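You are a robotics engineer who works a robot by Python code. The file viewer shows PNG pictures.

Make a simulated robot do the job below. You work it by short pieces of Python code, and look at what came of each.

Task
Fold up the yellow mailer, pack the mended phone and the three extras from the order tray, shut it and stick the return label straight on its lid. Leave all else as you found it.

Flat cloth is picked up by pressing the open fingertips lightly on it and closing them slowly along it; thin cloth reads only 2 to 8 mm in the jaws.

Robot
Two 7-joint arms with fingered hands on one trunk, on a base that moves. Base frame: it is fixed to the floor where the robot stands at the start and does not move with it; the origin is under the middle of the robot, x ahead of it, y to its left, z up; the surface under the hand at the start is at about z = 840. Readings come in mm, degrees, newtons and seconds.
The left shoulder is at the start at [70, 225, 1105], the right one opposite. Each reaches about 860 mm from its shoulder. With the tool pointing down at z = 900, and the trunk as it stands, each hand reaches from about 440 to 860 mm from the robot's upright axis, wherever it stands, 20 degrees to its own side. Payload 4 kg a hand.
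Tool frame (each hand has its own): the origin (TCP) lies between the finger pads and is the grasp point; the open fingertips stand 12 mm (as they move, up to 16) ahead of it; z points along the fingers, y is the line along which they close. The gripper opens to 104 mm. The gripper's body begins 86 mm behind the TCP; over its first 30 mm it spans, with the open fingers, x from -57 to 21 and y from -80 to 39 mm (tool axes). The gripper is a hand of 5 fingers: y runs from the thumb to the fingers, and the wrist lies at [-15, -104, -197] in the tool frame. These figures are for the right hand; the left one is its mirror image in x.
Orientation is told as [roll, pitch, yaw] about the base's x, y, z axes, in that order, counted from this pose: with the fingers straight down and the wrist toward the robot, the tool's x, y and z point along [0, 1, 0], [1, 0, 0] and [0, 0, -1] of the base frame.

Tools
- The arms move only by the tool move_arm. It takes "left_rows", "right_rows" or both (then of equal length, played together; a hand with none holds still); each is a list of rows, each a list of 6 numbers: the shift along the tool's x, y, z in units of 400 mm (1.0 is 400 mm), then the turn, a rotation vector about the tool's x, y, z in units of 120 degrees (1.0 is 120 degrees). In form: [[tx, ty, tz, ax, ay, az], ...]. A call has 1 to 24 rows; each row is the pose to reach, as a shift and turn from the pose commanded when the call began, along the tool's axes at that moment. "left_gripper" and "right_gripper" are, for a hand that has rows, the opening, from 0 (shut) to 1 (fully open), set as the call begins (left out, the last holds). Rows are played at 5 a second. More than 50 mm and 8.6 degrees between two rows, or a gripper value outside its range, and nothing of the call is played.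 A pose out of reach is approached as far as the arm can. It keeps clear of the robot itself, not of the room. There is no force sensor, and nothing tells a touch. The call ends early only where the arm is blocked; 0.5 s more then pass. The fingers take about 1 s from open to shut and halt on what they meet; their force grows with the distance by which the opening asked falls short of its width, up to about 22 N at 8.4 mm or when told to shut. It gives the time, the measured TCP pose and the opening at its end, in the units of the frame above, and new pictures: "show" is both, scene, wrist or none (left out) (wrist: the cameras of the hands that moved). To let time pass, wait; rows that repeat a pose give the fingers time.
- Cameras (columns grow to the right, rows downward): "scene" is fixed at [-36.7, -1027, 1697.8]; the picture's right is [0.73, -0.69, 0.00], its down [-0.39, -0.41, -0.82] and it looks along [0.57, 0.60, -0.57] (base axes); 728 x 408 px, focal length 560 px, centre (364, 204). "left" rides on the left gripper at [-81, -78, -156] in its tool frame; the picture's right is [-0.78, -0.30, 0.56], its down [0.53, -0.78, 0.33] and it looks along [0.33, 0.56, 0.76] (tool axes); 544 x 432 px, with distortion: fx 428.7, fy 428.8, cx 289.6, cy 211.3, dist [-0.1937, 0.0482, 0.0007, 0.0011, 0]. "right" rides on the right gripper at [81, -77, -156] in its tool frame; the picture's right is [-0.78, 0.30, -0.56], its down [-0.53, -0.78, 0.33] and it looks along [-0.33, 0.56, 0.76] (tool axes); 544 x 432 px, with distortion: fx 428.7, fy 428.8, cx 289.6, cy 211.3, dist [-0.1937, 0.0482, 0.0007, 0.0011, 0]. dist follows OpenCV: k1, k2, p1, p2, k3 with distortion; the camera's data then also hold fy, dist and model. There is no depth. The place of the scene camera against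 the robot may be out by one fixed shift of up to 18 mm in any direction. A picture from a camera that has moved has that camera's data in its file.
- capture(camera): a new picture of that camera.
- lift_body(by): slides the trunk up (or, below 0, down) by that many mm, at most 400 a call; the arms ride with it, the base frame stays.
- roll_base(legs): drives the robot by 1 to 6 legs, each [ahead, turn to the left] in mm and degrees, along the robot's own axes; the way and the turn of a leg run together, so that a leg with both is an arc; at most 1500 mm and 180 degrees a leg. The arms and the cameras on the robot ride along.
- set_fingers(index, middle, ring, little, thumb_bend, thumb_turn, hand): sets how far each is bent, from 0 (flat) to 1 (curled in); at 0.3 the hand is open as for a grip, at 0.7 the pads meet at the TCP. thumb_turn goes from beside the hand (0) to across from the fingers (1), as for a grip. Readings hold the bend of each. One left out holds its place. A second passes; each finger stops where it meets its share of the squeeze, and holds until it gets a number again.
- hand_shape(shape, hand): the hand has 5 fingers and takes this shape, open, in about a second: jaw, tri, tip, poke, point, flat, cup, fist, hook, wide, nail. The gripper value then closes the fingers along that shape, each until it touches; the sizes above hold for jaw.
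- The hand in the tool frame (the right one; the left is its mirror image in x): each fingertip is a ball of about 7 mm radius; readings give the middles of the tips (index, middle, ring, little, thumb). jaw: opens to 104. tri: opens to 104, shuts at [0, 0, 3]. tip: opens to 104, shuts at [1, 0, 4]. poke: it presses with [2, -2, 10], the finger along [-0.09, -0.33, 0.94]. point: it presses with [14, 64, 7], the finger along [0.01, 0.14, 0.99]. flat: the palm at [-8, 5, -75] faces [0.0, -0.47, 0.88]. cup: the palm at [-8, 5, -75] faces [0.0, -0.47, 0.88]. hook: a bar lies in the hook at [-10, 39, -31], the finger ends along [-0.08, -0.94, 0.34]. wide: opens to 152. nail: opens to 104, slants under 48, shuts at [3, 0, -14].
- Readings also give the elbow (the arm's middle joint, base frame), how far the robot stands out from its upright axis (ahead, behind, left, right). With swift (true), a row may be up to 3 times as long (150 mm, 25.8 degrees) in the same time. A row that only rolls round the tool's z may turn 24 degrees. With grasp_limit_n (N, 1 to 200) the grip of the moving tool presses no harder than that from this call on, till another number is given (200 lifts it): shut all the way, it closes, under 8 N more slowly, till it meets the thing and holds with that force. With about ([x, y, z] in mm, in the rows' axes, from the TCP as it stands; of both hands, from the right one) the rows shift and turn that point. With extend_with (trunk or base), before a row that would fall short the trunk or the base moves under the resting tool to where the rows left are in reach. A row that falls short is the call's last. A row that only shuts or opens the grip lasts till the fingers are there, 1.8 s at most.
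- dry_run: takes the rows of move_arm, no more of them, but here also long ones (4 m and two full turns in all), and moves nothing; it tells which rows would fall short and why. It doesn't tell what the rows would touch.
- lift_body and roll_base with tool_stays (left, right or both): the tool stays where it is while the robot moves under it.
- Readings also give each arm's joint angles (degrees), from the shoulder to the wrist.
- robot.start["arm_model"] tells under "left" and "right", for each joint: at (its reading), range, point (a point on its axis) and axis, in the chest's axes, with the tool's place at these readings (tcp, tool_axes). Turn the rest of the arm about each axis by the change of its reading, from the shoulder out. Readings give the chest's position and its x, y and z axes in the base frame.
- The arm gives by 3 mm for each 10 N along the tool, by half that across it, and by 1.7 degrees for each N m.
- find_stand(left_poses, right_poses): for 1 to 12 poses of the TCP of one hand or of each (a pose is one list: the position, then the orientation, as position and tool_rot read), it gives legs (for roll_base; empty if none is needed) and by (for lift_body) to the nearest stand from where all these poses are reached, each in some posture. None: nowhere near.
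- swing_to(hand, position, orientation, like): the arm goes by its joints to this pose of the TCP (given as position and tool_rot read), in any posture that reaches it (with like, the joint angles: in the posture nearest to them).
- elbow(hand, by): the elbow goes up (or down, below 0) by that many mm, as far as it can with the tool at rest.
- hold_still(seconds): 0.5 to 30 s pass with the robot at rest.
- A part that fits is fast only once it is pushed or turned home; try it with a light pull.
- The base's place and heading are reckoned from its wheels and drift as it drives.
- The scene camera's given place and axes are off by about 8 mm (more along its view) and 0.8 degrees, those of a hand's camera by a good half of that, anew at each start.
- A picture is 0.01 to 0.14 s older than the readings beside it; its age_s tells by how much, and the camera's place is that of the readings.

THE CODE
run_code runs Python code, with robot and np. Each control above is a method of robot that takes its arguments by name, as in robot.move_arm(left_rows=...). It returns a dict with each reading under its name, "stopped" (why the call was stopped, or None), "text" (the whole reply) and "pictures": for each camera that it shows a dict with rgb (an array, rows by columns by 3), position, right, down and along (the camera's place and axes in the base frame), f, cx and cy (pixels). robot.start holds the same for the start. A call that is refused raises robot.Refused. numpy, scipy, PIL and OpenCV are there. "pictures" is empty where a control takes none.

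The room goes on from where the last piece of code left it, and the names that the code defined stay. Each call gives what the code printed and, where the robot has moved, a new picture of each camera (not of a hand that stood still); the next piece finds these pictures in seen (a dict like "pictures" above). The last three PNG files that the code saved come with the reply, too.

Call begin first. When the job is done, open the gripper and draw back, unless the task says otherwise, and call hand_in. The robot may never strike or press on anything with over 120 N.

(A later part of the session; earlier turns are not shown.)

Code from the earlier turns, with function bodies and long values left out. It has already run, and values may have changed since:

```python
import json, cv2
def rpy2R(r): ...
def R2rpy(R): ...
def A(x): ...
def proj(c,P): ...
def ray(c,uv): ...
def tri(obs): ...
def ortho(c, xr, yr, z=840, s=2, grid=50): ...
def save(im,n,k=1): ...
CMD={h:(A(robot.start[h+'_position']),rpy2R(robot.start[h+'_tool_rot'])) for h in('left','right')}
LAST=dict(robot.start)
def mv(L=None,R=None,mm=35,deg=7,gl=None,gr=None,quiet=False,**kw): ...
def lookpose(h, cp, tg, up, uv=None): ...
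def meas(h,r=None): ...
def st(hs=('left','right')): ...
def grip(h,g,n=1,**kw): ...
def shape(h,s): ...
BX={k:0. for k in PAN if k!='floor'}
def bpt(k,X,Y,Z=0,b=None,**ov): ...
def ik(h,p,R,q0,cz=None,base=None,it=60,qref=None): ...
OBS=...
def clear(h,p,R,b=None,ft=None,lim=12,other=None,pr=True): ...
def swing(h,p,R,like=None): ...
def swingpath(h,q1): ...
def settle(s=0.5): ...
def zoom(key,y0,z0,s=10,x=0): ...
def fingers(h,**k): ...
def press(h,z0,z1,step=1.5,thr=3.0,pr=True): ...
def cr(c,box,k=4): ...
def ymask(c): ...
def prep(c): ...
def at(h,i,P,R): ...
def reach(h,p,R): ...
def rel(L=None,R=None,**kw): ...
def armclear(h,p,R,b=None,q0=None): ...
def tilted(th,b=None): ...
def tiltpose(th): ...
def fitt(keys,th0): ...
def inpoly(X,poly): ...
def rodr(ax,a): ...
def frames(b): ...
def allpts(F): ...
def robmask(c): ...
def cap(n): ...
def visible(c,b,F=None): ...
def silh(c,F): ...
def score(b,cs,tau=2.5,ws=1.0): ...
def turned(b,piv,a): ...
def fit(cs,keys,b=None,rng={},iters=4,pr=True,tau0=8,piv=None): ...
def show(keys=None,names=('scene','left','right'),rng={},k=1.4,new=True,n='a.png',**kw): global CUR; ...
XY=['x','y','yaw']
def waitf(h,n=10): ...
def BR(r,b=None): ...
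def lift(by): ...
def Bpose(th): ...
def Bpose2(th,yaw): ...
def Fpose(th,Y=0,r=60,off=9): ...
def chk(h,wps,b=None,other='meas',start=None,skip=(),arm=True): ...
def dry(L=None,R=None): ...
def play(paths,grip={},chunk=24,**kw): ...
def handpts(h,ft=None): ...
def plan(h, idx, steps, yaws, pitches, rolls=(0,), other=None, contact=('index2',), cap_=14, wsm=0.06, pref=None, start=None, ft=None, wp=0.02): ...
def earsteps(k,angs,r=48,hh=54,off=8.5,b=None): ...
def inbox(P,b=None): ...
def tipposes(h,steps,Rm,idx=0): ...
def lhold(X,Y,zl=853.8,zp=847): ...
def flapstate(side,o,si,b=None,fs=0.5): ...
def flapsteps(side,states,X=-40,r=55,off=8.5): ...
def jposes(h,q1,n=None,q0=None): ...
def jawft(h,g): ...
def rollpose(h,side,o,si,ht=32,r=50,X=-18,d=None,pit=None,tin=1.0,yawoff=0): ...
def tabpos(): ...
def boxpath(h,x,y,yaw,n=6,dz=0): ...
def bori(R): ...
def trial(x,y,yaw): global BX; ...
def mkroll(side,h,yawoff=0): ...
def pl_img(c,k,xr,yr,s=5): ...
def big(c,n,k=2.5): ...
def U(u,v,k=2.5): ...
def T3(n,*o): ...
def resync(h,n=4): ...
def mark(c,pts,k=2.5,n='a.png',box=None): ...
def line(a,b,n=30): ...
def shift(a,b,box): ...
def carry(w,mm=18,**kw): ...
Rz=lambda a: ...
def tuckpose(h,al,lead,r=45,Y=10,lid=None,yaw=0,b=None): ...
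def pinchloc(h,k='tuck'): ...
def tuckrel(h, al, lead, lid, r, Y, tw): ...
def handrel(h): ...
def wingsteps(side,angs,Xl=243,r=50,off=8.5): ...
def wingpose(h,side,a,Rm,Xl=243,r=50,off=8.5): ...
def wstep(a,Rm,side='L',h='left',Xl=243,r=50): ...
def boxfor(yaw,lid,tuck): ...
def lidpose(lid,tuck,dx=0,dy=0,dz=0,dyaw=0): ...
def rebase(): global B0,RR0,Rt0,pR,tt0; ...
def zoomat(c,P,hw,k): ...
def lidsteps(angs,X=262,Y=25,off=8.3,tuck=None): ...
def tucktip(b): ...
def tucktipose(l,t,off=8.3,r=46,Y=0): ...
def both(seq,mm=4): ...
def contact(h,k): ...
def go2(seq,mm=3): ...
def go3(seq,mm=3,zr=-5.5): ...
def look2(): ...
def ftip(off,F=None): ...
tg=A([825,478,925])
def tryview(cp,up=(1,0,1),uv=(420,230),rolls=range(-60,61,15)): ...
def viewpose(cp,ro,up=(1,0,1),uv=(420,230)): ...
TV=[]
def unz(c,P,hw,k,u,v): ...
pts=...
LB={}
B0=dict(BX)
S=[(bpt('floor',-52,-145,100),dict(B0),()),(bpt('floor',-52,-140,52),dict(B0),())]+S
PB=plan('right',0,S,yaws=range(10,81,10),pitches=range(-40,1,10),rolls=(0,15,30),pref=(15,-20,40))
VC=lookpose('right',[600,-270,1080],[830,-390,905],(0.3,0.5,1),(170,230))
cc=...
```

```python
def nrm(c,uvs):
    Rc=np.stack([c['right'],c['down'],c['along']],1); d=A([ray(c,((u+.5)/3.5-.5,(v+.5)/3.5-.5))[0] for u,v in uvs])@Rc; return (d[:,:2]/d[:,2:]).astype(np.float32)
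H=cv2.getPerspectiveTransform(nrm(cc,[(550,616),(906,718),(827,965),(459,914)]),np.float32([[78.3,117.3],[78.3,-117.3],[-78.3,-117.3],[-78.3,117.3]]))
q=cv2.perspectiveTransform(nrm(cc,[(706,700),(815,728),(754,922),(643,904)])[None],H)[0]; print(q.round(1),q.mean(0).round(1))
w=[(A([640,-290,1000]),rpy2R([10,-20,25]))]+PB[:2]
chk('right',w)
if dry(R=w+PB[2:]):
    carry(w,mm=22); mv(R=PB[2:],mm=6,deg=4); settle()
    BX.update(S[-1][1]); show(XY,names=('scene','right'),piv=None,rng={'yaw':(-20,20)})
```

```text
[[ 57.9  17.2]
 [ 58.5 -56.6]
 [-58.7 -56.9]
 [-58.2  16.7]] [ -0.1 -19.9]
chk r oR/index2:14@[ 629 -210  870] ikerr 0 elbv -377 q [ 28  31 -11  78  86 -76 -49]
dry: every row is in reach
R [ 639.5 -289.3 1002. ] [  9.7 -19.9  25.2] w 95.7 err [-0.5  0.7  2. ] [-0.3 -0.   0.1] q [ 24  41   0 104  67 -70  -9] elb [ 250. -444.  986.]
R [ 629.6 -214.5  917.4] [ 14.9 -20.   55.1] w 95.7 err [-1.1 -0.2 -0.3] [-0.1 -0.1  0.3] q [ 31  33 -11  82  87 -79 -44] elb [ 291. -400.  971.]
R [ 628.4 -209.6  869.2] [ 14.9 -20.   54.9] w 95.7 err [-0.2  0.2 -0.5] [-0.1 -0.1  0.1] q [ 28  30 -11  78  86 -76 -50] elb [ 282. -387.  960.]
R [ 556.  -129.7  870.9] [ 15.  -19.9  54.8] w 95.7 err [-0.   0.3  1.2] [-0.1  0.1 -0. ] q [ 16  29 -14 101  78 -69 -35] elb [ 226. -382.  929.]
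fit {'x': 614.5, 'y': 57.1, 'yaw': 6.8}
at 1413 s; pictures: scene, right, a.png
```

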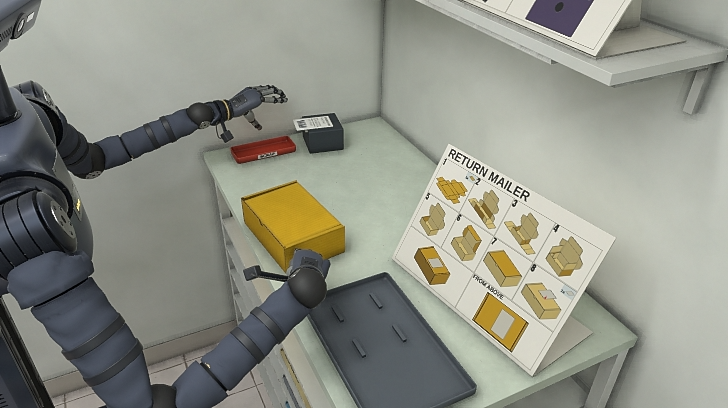

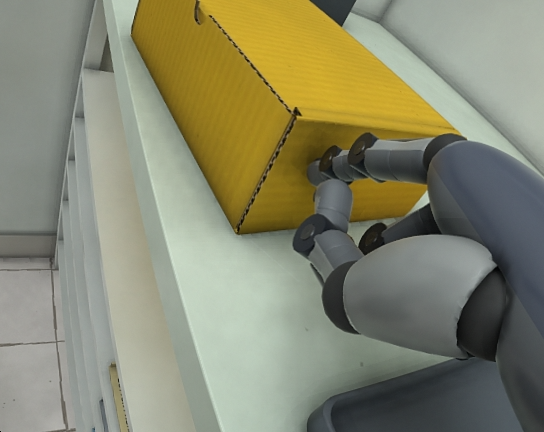

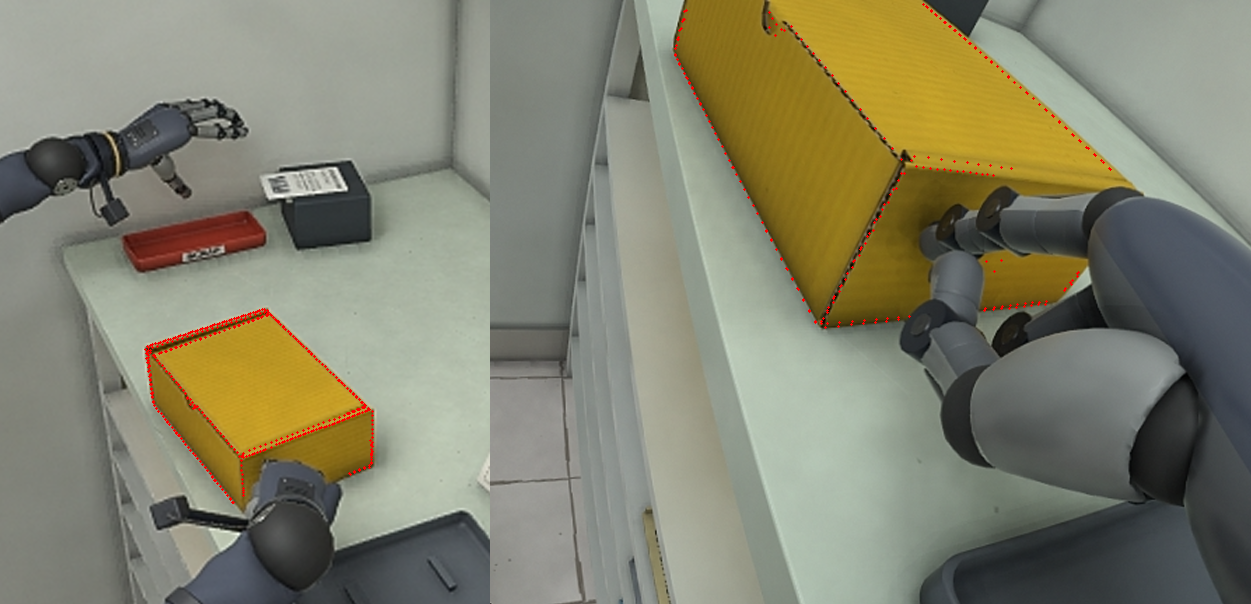

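```python
B0=dict(BX); S=[]
for s in (0,.33,.66,1):
    b=dict(B0,yaw=B0['yaw']+(-6-B0['yaw'])*s,x=B0['x']+38*s,y=B0['y']+3*s); S.append((bpt('floor',-85.5,30,40,b=b),b,('F','tuck')))
S=[(bpt('floor',-110,30,40),dict(B0),())]+S
PB=plan('right',0,S,yaws=range(20,81,10),pitches=range(-40,1,10),rolls=(0,15,30),pref=(15,-20,50))
p,R=CMD['right']
w=[(p+A([0,-20,10]),R),(p+A([-10,-20,80]),R),(PB[0][0]+A([0,0,90]),PB[0][1]),PB[0]]
chk('right',w); dry(R=w+PB[1:])
```

```text
0 (0, -40, 20) [465  40 842]  |q [-28  -8 -27 120   3 -22 -22] e 0 [  -4 -173  906]
1 (0, -40, 20) [489  43 842] F/index2:0 tuck/index2:4 |q [-23  -9 -26 117   4 -23 -21] e 0 [  20 -167  898]
2 (0, -40, 20) [504  50 842] F/index2:0 tuck/index2:4 |q [-21 -10 -25 115   3 -24 -21] e 0 [  34 -159  895]
3 (0, -40, 20) [518  58 842] F/index2:0 tuck/index2:4 |q [-18 -12 -25 112   3 -24 -21] e 0 [  49 -151  892]
4 (0, -40, 20) [534  65 842] F/index2:0 tuck/index2:4 |q [-15 -13 -24 110   3 -25 -21] e 0 [  65 -143  890]
chk r oR/index2:11@[ 556 -140  875] | eFR/index2:13@[ 556 -140  875] | sR/index1:15@[ 556 -140  875] ikerr 0 elbv -187 q [-24  -1 -31 120 -12 -22  -1]
dry: every row is in reach
at 1415 s; pictures: scene
```

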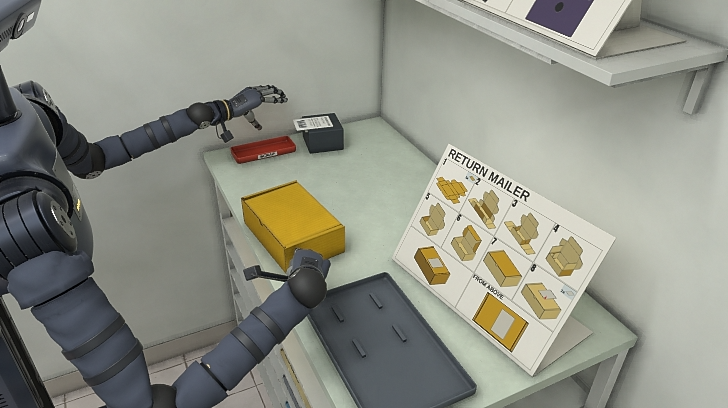

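```python
PB=plan('right',0,S,yaws=(50,60),pitches=(-25,-15),rolls=(0,15),pref=(15,-20,55))
w=[(p+A([0,-20,10]),R),(p+A([-15,-20,80]),R),(PB[0][0]+A([0,0,90]),PB[0][1]),PB[0]]
chk('right',w); dry(R=w+PB[1:])
```

```text
0 (0, -25, 50) [482  19 856]  |q [  2  16 -29 121  38 -55 -23] e 0 [ 160 -309  885]
1 (0, -25, 50) [506  22 856] F/little0:-0 tuck/little0:2 lid/little0:2 |q [  6  15 -29 116  40 -55 -23] e 0 [ 182 -303  886]
2 (0, -25, 50) [521  29 856] F/little0:-7 tuck/little0:-5 lid/little0:-4 |q [  8  14 -30 114  40 -55 -24] e 0 [ 195 -295  887]
3 (0, -25, 60) [545  34 856] F/ring1:-8 tuck/ring1:-8 lid/little0:-7 oR/palm:5 |q [ 18  17 -32 104  57 -55 -35] e 0 [ 246 -309  905]
4 (0, -25, 60) [561  41 856] tuck/ring1:-9 F/ring2:-8 lid/little0:-7 sR/palm:4 |q [ 20  15 -33 100  57 -55 -36] e 0 [ 259 -300  908]
chk r oR/index2:11@[ 556 -140  875] | eFR/index2:13@[ 556 -140  875] | sR/index1:15@[ 556 -140  875] ikerr 1 elbv -317 q [  5  20 -33 121  38 -52 -18]
dry: every row is in reach
at 1417 s; pictures: scene, right
```

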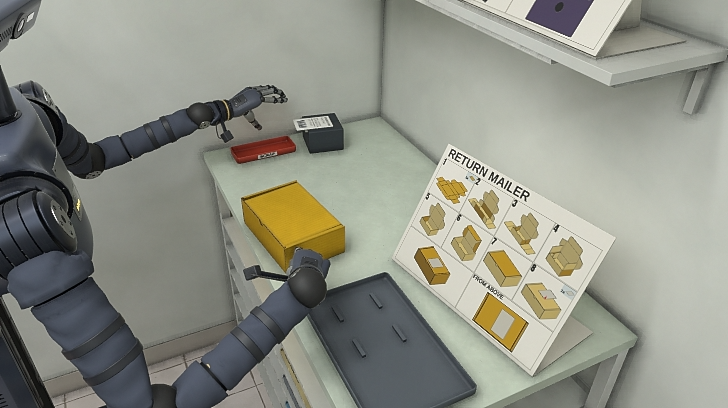

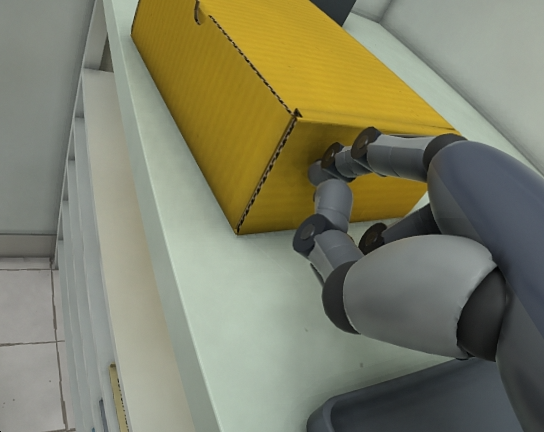

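```python
S2=[(T+A([0,0,10]),b,t) for T,b,t in S]
PB=plan('right',0,S2,yaws=(30,35),pitches=(-35,-30),rolls=(0,-10),pref=(0,-30,35))
w=[(p+A([0,-20,10]),R),(p+A([-15,-20,80]),R),(PB[0][0]+A([0,0,90]),PB[0][1]),PB[0]]
chk('right',w)
okc=all(d>4 or m.startswith('index') for x,s_ in zip(PB,S2) for d,k,m in clear('right',*x,b=s_[1],pr=False))
if okc and dry(R=w+PB[1:]):
    carry(w,mm=20); mv(R=PB[1:],mm=6); settle()
    mv(R=(CMD['right'][0]+A([-20,-5,25]),None),mm=10); settle()
    BX.update(S[-1][1]); show(XY,names=('scene','right'),rng={'yaw':(-20,20)})
```

```text
0 (-10, -35, 30) [468  31 859]  |q [-23  -4 -30 125  -5 -34 -19] e 0 [  19 -194  894]
1 (-10, -35, 30) [492  34 859] F/index2:1 tuck/index2:3 lid/index1:9 |q [-18  -5 -29 122  -3 -35 -18] e 0 [  45 -189  887]
2 (-10, -35, 30) [506  42 859] F/index2:1 tuck/index2:3 lid/index1:9 |q [-16  -6 -29 119  -3 -36 -18] e 0 [  59 -181  884]
3 (-10, -35, 30) [521  49 859] F/index2:1 tuck/index2:3 lid/index1:9 |q [-13  -7 -28 117  -3 -36 -18] e 0 [  74 -174  882]
4 (-10, -35, 30) [537  56 859] F/index2:1 tuck/index2:3 lid/index1:9 |q [-10  -9 -28 114  -3 -36 -18] e 0 [  90 -166  881]
chk r oR/index2:11@[ 556 -140  875] | eFR/index2:13@[ 556 -140  875] | sR/index1:15@[ 556 -140  875] ikerr 0 elbv -225 q [-16   6 -37 125 -17 -36   3]
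dry: every row is in reach
R [ 555.3 -149.4  880.8] [ 14.9 -19.9  54.9] w 96.1 err [-0.7  0.6  1.1] [-0.1 -0.   0.1] q [ 16  32 -12 101  81 -71 -36] elb [ 228. -396.  935.]
R [ 541.1 -148.7  951.1] [ 14.9 -19.8  54.9] w 96.1 err [0.1 1.2 1.4] [-0.2  0.   0.1] q [ 19  34  -9 110  82 -76 -25] elb [ 239. -408.  952.]
R [468.1  29.8 946.4] [ -9.6 -34.8  36.5] w 96.1 err [ 0.4 -1.5 -2.2] [ 0.1  0.4 -0.1] q [ -5   7 -43 137 -17 -58   7] elb [ 118. -253.  871.]
R [466.9  31.3 858. ] [ -9.8 -35.   36.5] w 96.1 err [-0.8  0.  -0.6] [ 0.1  0.1 -0.2] q [-10  13 -43 125 -24 -40  18] elb [  86. -286.  879.]
R [535.   57.2 857.9] [ -9.8 -35.   36.6] w 96.1 err [-1.6  0.9 -0.7] [ 0.1  0.1 -0.1] q [  1   8 -43 114 -18 -41  16] elb [ 155. -258.  877.]
R [517.   52.  883.5] [ -9.7 -34.9  36.5] w 0.0 err [ 0.4  0.7 -0.1] [ 0.1  0.2 -0.1] q [  2  10 -45 120 -19 -46  18] elb [ 153. -273.  879.]
fit {'x': 652.3, 'y': 61.1, 'yaw': -4.7}
at 1431 s; pictures: scene, right, a.png
```

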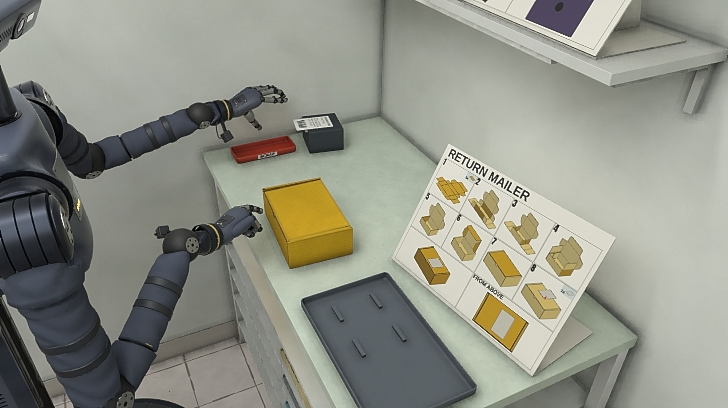

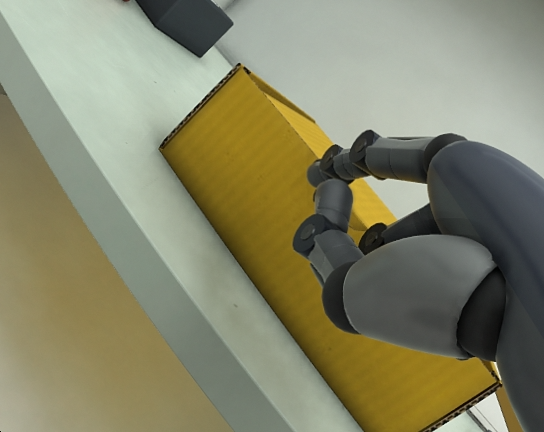

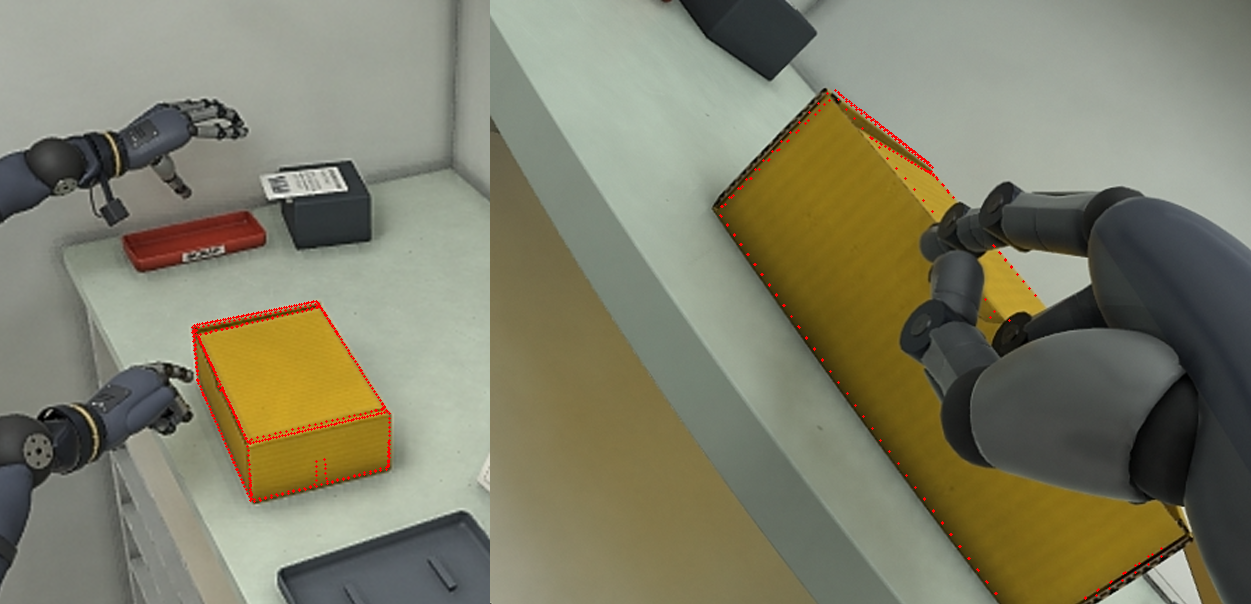

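```python
w=[(A([510,20,980]),CMD['right'][1]),(A([600,-120,1030]),rpy2R([0,-20,45]))]
chk('right',w)
if dry(R=w): carry(w,mm=25)
shape('left','tri'); grip('left',0.0,n=8,grasp_limit_n=200); waitf('left'); FT0=A(LAST['left_fingertips'])
grip('left',0.35,n=5); waitf('left'); FT1=A(LAST['left_fingertips'])
LY=-11.5; eL=A([np.cos(np.radians(LY)),np.sin(np.radians(LY)),0]); eW=A([-eL[1],eL[0],0]); LF=(LB['FL']+LB['FR'])/2
cen=(FT0[4]+(FT0[0]+FT0[1])/2)/2; print('cen',cen)
for pit in (-55,-60,-65,-70):
    Rm=rpy2R([0,pit,LY]); g=at('left',cen,LF+eL*13,Rm); print(pit); clear('left',*g,ft=FT1.tolist(),lim=25); q,e,el=ik('left',*g,LAST['left_joint angles']); print(q.round(),round(e,1),el.round(),(g[0]+Rm@A([15,-104,-197])).round())
```

```text
chk r  ikerr 0 elbv -274 q [ 34  32 -19 118  56 -76  -3]
dry: every row is in reach
R [508.4  18.2 979.4] [ -9.7 -34.9  36.6] w 0.0 err [-1.6 -1.8 -0.6] [ 0.1  0.2 -0. ] q [ 10  12 -43 136  -8 -66  14] elb [ 201. -285.  884.]
R [ 598.6 -119.7 1030.4] [  0.1 -20.1  44.8] w 0.0 err [-1.4  0.3  0.4] [ 0.1 -0.  -0.1] q [ 35  33 -20 118  57 -74  -1] elb [ 305. -403.  986.]
left tri [[-8.9, 2.7, 4.4], [7.8, -0.2, 2.2], [24.4, -5.0, -64.7], [36.3, -5.2, -69.8], [-0.9, -2.4, 1.1]]
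left tri [[-9.7, 25.4, 4.3], [9.3, 24.7, 3.8], [25.5, -7.2, -54.8], [37.8, -7.8, -62.3], [-0.6, -25.8, 3.3]]
cen [-0.7 -0.6  2.2]
-55
   l [805.5 494.8 915.7] wallL/ball:-21 label/middle2:11 disp/middle2:14 scrap/thumb1:20
[ 52.  47. -64.  34.  27.  37.  47.] 0.1 [ 323.  454. 1065.] [592. 554. 944.]
-60
   l [805.4 494.8 915.6] wallL/ball:-21 scrap/ball:10 label/ring1:10 disp/thumb2:12
[ 50.  43. -57.  28.  24.  43.  45.] 0.2 [ 331.  438. 1050.] [590. 554. 924.]
-65
   l [805.3 494.9 915.4] wallL/ball:-21 scrap/ball:-9 label/ring1:9 disp/thumb2:10 table/ball:11
[ 51.  37. -53.  16.  20.  53.  45.] 0.3 [ 351.  411. 1044.] [590. 554. 904.]
-70
   l [805.1 494.9 915.3] scrap/ball:-29 wallL/ball:-21 table/ball:-9 label/ring1:8 disp/thumb2:8
[ 50.  35. -46.  14.  19.  57.  42.] 10.4 [ 352.  404. 1037.] [592. 554. 885.]
at 1448 s; pictures: scene, right, left
```

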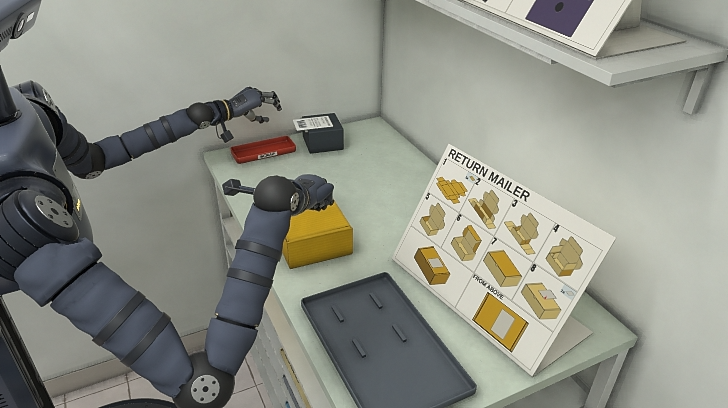

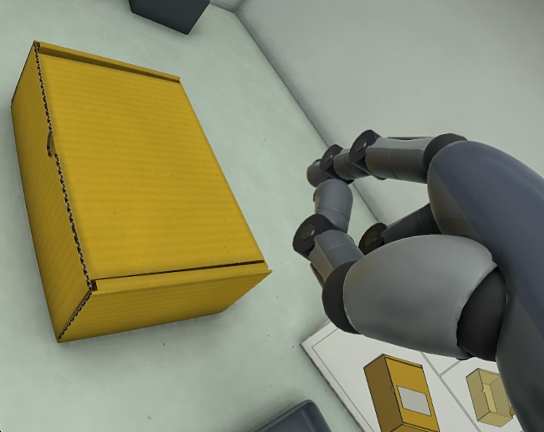

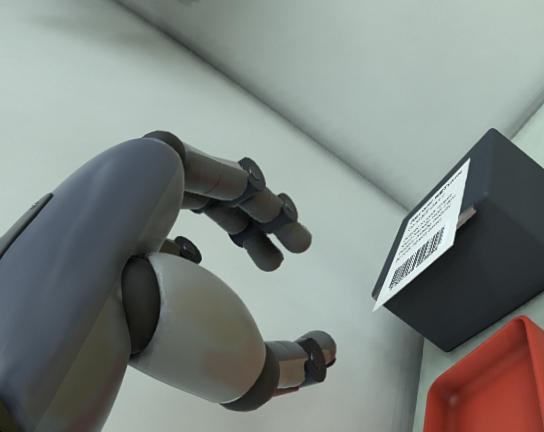

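```python
cen=A([-0.5,-0.3,3.5])
def labR(yaw,pit,psi): return rpy2R([0,pit,yaw])@rodr((0,1,0),np.radians(psi))
for cz in (1203,1100,1040):
  for pit,psi in ((-58,14),(-58,18),(-62,16)):
    Rm=labR(LY,pit,psi); g=at('left',cen,LF+eL*13,Rm); res=clear('left',*g,ft=FT1.tolist(),lim=40,pr=False); q,e,el=ik('left',*g,A([35,35,-20,60,20,30,10]),cz=cz)
    print(cz,pit,psi,q.round(),round(e,1),el.round(),(g[0]+Rm@A([15,-104,-197])).round(),[(k,m,round(d)) for d,k,m in res if k not in('label','disp')])
    Rm=labR(BX['yaw'],pit,psi); g=at('left',cen,bpt('floor',-40,-20,115),Rm); q,e,el=ik('left',*g,A([45,20,-55,110,-30,-70,60]),cz=cz); print('    place',q.round(),round(e,1),el.round(),(g[0]+Rm@A([15,-104,-197])).round())
```

```text
1203 -58 14 [ 35.  42. -29.  50.  22.  20.  21.] 0.1 [ 287.  441. 1008.] [582. 505. 931.] [('scrap', 'thumb1', 18), ('wallL', 'ball', 28), ('table', 'ball', 38)]
    place [ 27.  20. -67. 111. -60. -78.  71.] 0.1 [282. 318. 924.] [386.  29. 975.]
1203 -58 18 [ 32.  40. -22.  53.  23.  17.  13.] 0.1 [283. 429. 993.] [581. 492. 930.] [('scrap', 'ball', 17), ('table', 'ball', 36)]
    place [ 28.  17. -68. 109. -62. -82.  69.] 0.2 [287. 305. 923.] [387.  15. 974.]
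1203 -62 16 [ 33.  39. -23.  48.  22.  24.  16.] 0.1 [289. 427. 994.] [581. 499. 915.] [('scrap', 'ball', 3), ('table', 'ball', 21), ('wallL', 'ball', 34)]
    place [ 26.  18. -68. 109. -66. -79.  74.] 0.4 [279. 312. 921.] [386.  22. 959.]
1100 -58 14 [ 36.  51. -28.  67.  27.   6.  22.] 0.0 [272. 476. 938.] [582. 505. 931.] [('scrap', 'thumb1', 18), ('wallL', 'ball', 28), ('table', 'ball', 38)]
    place [ 37.  18. -64. 122. -48. -86.  57.] 0.0 [330. 308. 850.] [386.  29. 975.]
1100 -58 18 [ 33.  46. -18.  69.  26.   1.  13.] 0.3 [272. 459. 914.] [581. 492. 930.] [('scrap', 'ball', 17), ('table', 'ball', 36)]
    place [ 38.  16. -66. 120. -51. -89.  55.] 0.0 [336. 296. 851.] [387.  15. 974.]
1100 -62 16 [ 33.  46. -20.  66.  26.   8.  16.] 0.1 [272. 459. 914.] [581. 499. 915.] [('scrap', 'ball', 3), ('table', 'ball', 21), ('wallL', 'ball', 34)]
    place [ 36.  17. -66. 120. -55. -85.  59.] 0.0 [325. 305. 845.] [386.  22. 959.]
1040 -58 14 [ 41.  56. -31.  72.  31.  -1.  23.] 0.1 [272. 492. 906.] [582. 505. 931.] [('scrap', 'thumb1', 18), ('wallL', 'ball', 28), ('table', 'ball', 38)]
    place [ 44.  15. -61. 126. -41. -91.  49.] 0.0 [363. 295. 815.] [386.  29. 975.]
1040 -58 18 [ 37.  50. -20.  74.  28.  -6.  15.] 0.0 [275. 474. 878.] [581. 492. 930.] [('scrap', 'ball', 17), ('table', 'ball', 36)]
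    place [ 45.  13. -63. 124. -44. -94.  47.] 0.0 [368. 283. 817.] [387.  15. 974.]
1040 -62 16 [ 36.  50. -20.  72.  28.   1.  18.] 0.0 [273. 474. 876.] [581. 499. 915.] [('scrap', 'ball', 3), ('table', 'ball', 21), ('wallL', 'ball', 34)]
    place [ 43.  15. -63. 124. -47. -90.  51.] 0.0 [358. 294. 810.] [386.  22. 959.]
at 1448 s; pictures: none, as the robot has not moved
```

```python
RG=labR(LY,-58,16); eH=A([np.cos(np.radians(4)),np.sin(np.radians(4)),0])
G=at('left',cen,LF+eL*13,RG)
w=[(G[0]-eH*65+A([0,0,25]),RG),(G[0]-eH*40,RG)]
chk('left',w)
if dry(L=w+[G]):
    mv(L=w,mm=15); settle(); resync('left',2); c=cap('left'); TV.append(c)
    im=cv2.resize(c['rgb'],None,fx=3,fy=3,interpolation=cv2.INTER_CUBIC)
    for k in('FL','FR','BL','BR','bar'): cv2.circle(im,tuple(np.int32((proj(c,A([LB[k]]))[0]+.5)*3)),4,(255,0,0),-1)
    p,R=meas('left')
    for t in A(LAST['left_fingertips'])[[0,1,4]]: cv2.circle(im,tuple(np.int32((proj(c,A([p+R@t]))[0]+.5)*3)),4,(0,255,0),-1)
    save(im,'a.png')
```

```text
chk l label/index2:12@[764 491 916] ikerr 0 elbv 454 q [ 22  42 -15  64  20  14  16]
dry: every row is in reach
L [762.9 493.9 916.4] [ 15.9 -58.3 -11.2] w 35.3 err [-1.2  2.9  0.3] [-0.1 -0.3  0.2] q [ 22  42 -14  64  19  14  17] elb [239. 442. 980.]
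resync left [-0.6  2.1 -1.2] [0.2 0.3 0.1] [-0.1 -0.3  0.2]
at 1453 s; pictures: scene, left, a.png
```

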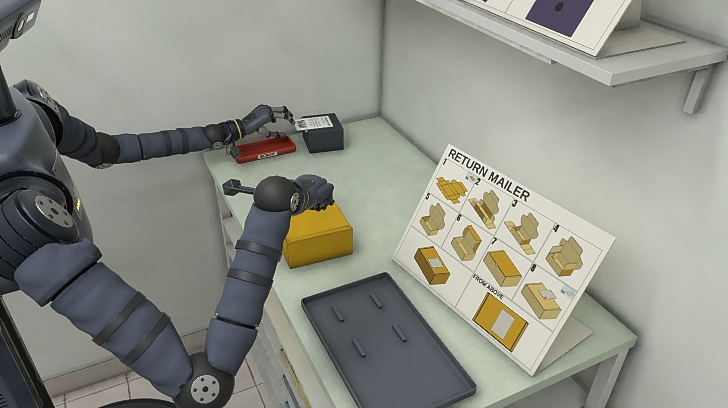

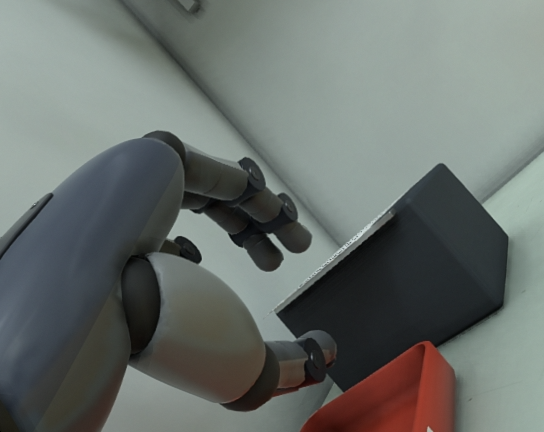

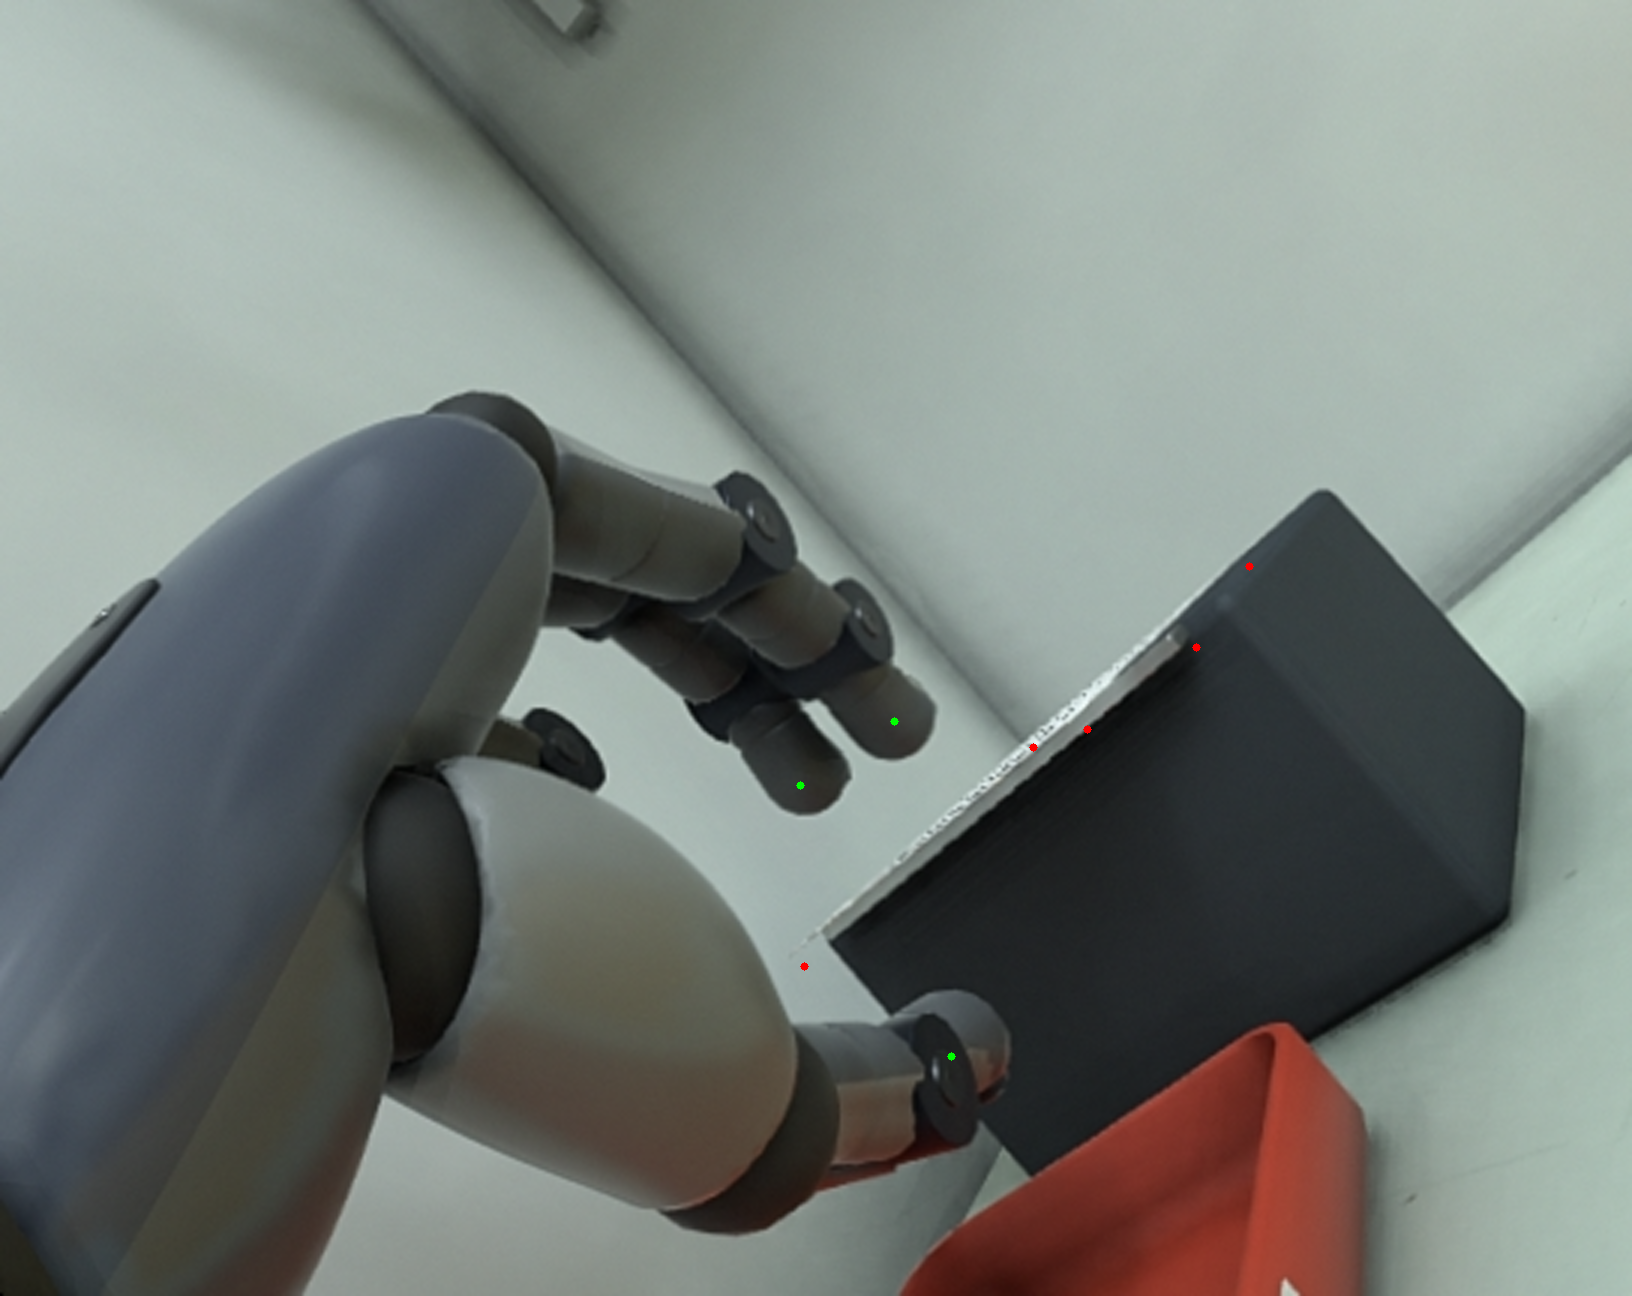

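```python
c=TV[-1]
for k,uv in (('FL',(792,956)),('bar',(1185,636)),('dFR',(1224,603))):
    a,b=pts[k]; o=[(TV[0],unz(TV[0],tg,125,4,*a)),(TV[1],unz(TV[1],tg,125,4,*b)),(c,((uv[0]+.5)/3-.5,(uv[1]+.5)/3-.5))]
    p,e=tri(o); p2,e2=tri([o[0],o[2]]); print(k,(p-LB[k]).round(1),e,(p2-LB[k]).round(1),e2)
```

```text
FL [-1.9 -1.3  1.7] [0.5, 1.5, 1.2] [-2.  -1.2  2.6] [0.5, 0.5]
bar [-1.7 -0.6  1.6] [0.4, 1.4, 1.0] [-1.8 -0.5  2.5] [0.3, 0.3]
dFR [-2.   0.3  2.1] [1.0, 1.9, 2.5] [-2.   0.7  3.1] [1.6, 1.6]
at 1453 s; pictures: none, as the robot has not moved
```

```python
dL=A([-2,-1,2.5]); LF2=LF+dL
G=at('left',cen,LF2+eL*13,RG)
mv(L=[(G[0]-eH*35,RG),G],mm=6); settle(); st(['left'])
c=cap('left'); im=cv2.resize(c['rgb'],None,fx=3,fy=3,interpolation=cv2.INTER_CUBIC)
for k in('FL','FR','bar'): cv2.circle(im,tuple(np.int32((proj(c,A([LB[k]+dL]))[0]+.5)*3)),4,(255,0,0),-1)
save(np.hstack([im[300:1250,600:1550],zoomat(cap('scene'),LF2,38,12.5)]),'a.png')
```

```text
L [802.4 493.4 919.2] [ 16.1 -57.8 -11.9] w 35.3 err [0.4 0.5 0.6] [ 0.1  0.2 -0.3] q [ 32  41 -23  53  17  17  20] elb [ 284.  438. 1000.]
L [802.2 493.3 919.3] [ 16.1 -57.8 -11.9] w 35.3 err [0.2 0.5 0.7] [ 0.1  0.2 -0.3] q [ 32  41 -23  53  17  17  20] elb [283. 435. 999.]
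at 1455 s; pictures: scene, left, a.png
```

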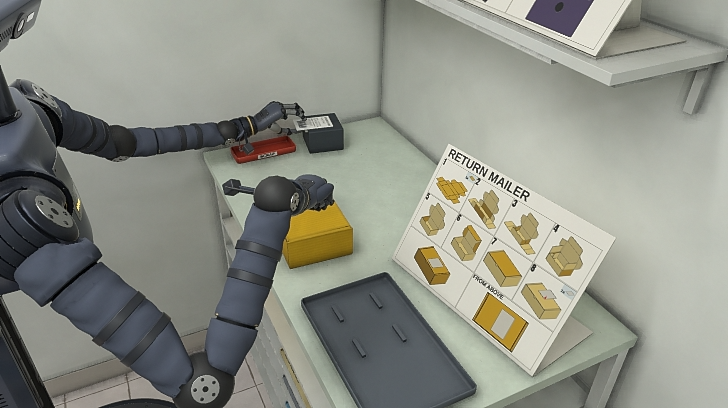

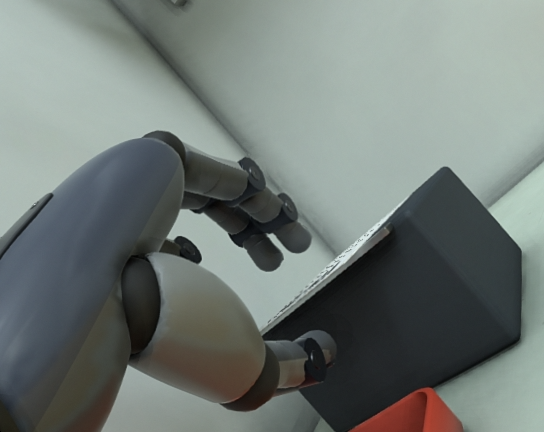

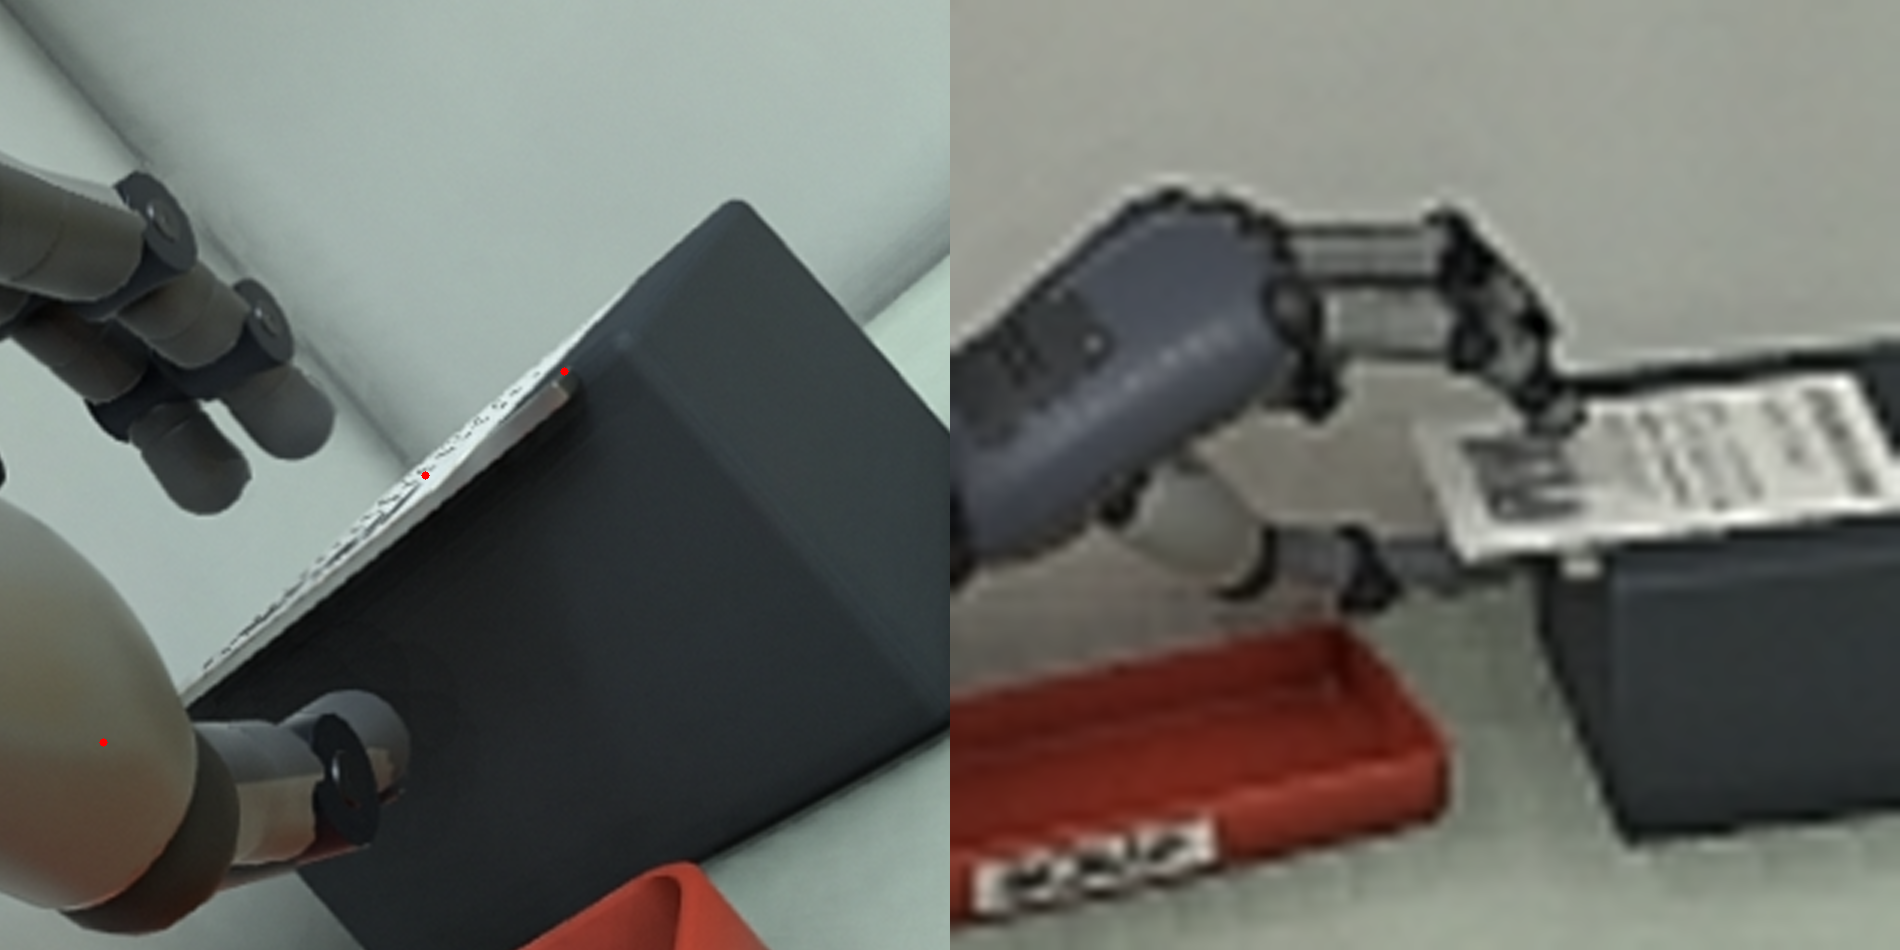

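```python
mv(L=(CMD['left'][0]+A([0,0,-1])+eL*1,None),quiet=True)
grip('left',0.2,n=3,grasp_limit_n=12); grip('left',0.1,n=3); print(LAST['left_fingertips']); grip('left',0.0,n=6); settle(1); st(['left']); print(LAST['left_fingertips'])
c=cap('left'); im=cv2.resize(c['rgb'],None,fx=3,fy=3,interpolation=cv2.INTER_CUBIC)
save(np.hstack([im[300:1250,600:1550],zoomat(cap('scene'),LF2+eL*30,38,12.5)]),'a.png')
```

```text
[[-8.9, 11.2, 3.8], [9.1, 12.2, 3.4], [24.8, -6.3, -56.5], [37.0, -9.0, -61.9], [0.1, -13.1, 3.0]]
L [802.7 491.9 918.1] [ 16.3 -58.4 -12.1] w 0.0 err [-0.2 -0.8  0.5] [ 0.1 -0.4 -0.3] q [ 33  40 -23  52  17  18  20] elb [281. 430. 996.]
[[-8.9, 6.5, 3.5], [8.3, 6.1, 3.2], [24.9, -4.5, -66.4], [37.4, -6.5, -71.2], [-0.8, -7.2, 3.3]]
at 1462 s; pictures: scene, left, a.png
```

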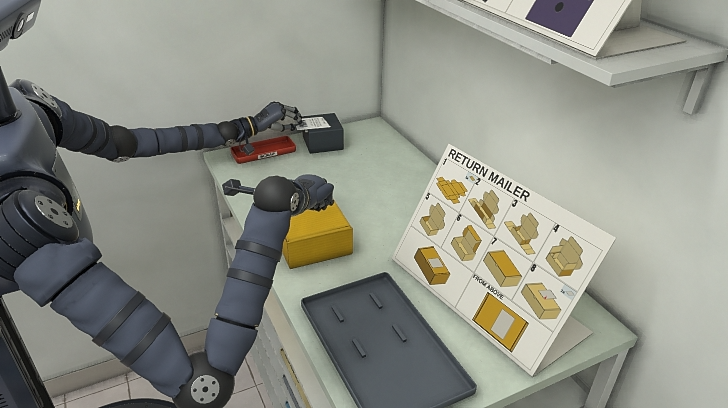

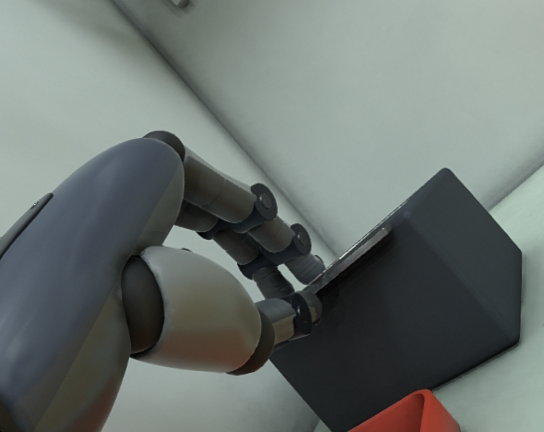

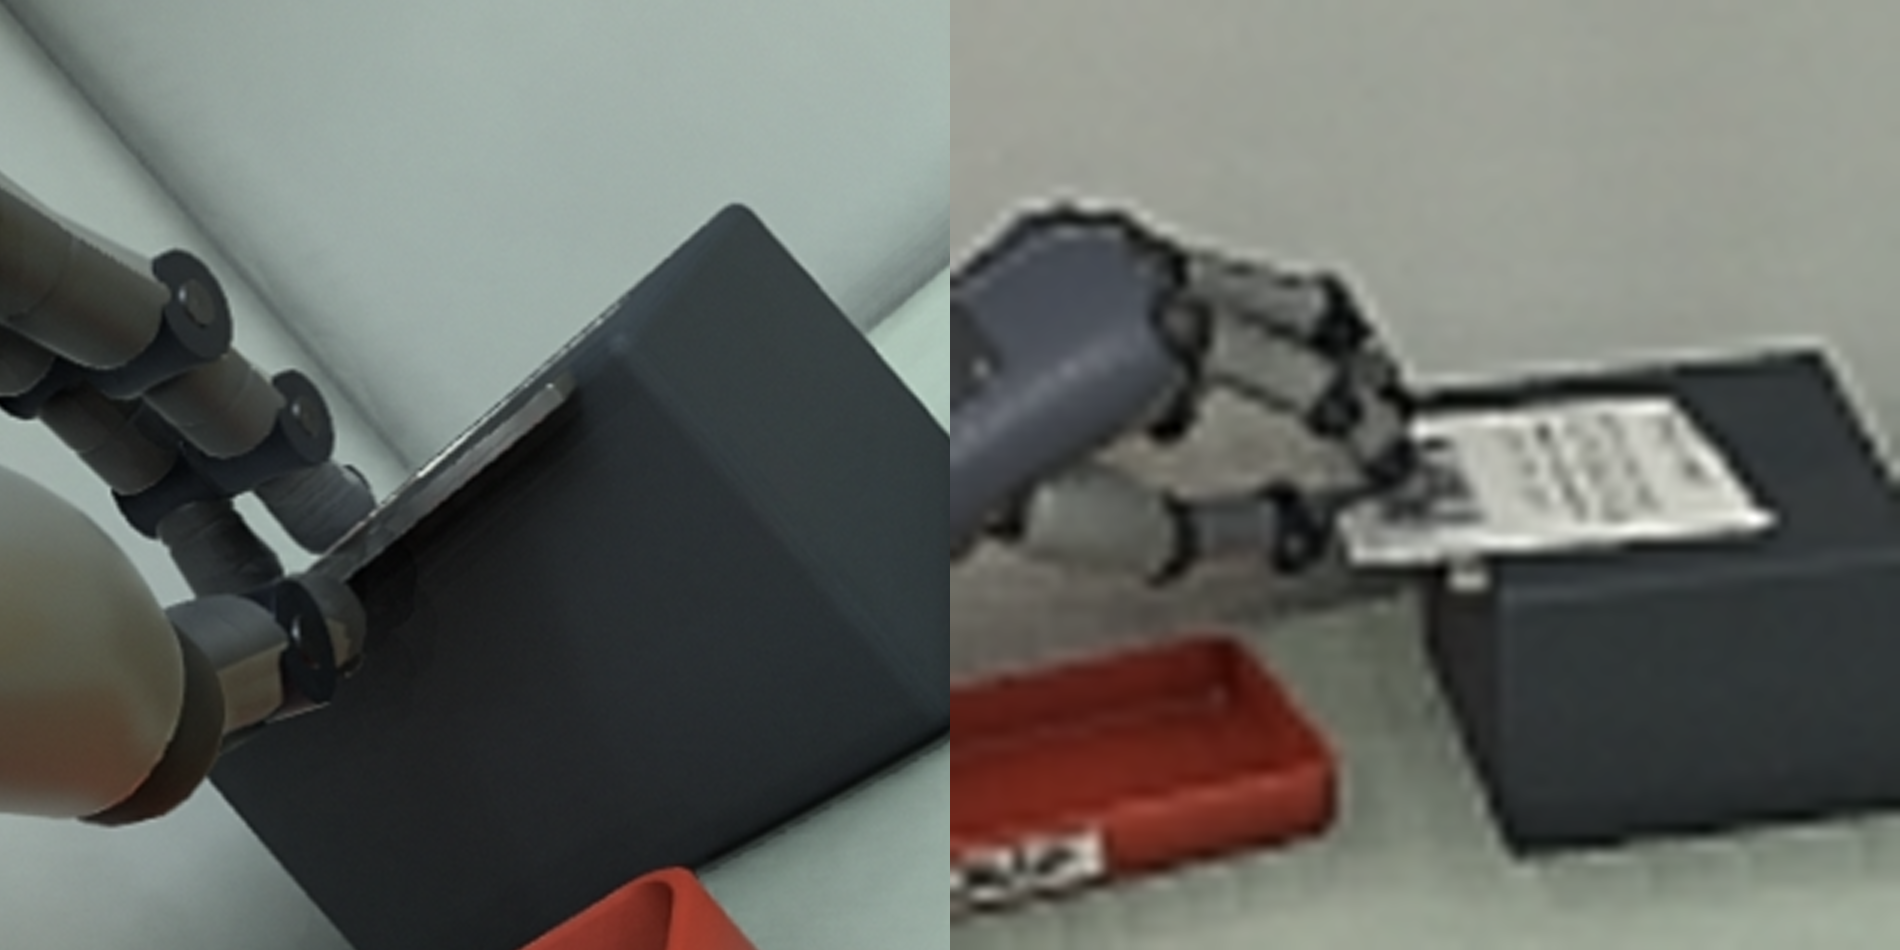

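```python
def lk():
    c=cap('left'); im=cv2.resize(c['rgb'],None,fx=3,fy=3,interpolation=cv2.INTER_CUBIC)
    save(np.hstack([im[300:1250,600:1550],zoomat(cap('scene'),meas('left')[0]+eL*30,38,12.5)]),'a.png')
p=CMD['left'][0]
mv(L=[(p+A([0,0,10])-eL*2,None),(p+A([0,0,25])-eL*5,None)],mm=3); settle(); print(LAST['left_fingertips']); lk()
```

```text
L [797.2 493.7 942.9] [ 16.2 -57.8 -11.8] w 0.0 err [-0.8  0.   0.3] [ 0.1  0.2 -0.1] q [ 31  43 -21  59  18  13  21] elb [269. 442. 998.]
[[-9.7, 5.9, 4.0], [8.6, 4.8, 3.0], [24.9, -4.5, -66.4], [37.4, -6.5, -71.2], [0.2, -6.5, 1.5]]
at 1464 s; pictures: scene, left, a.png
```

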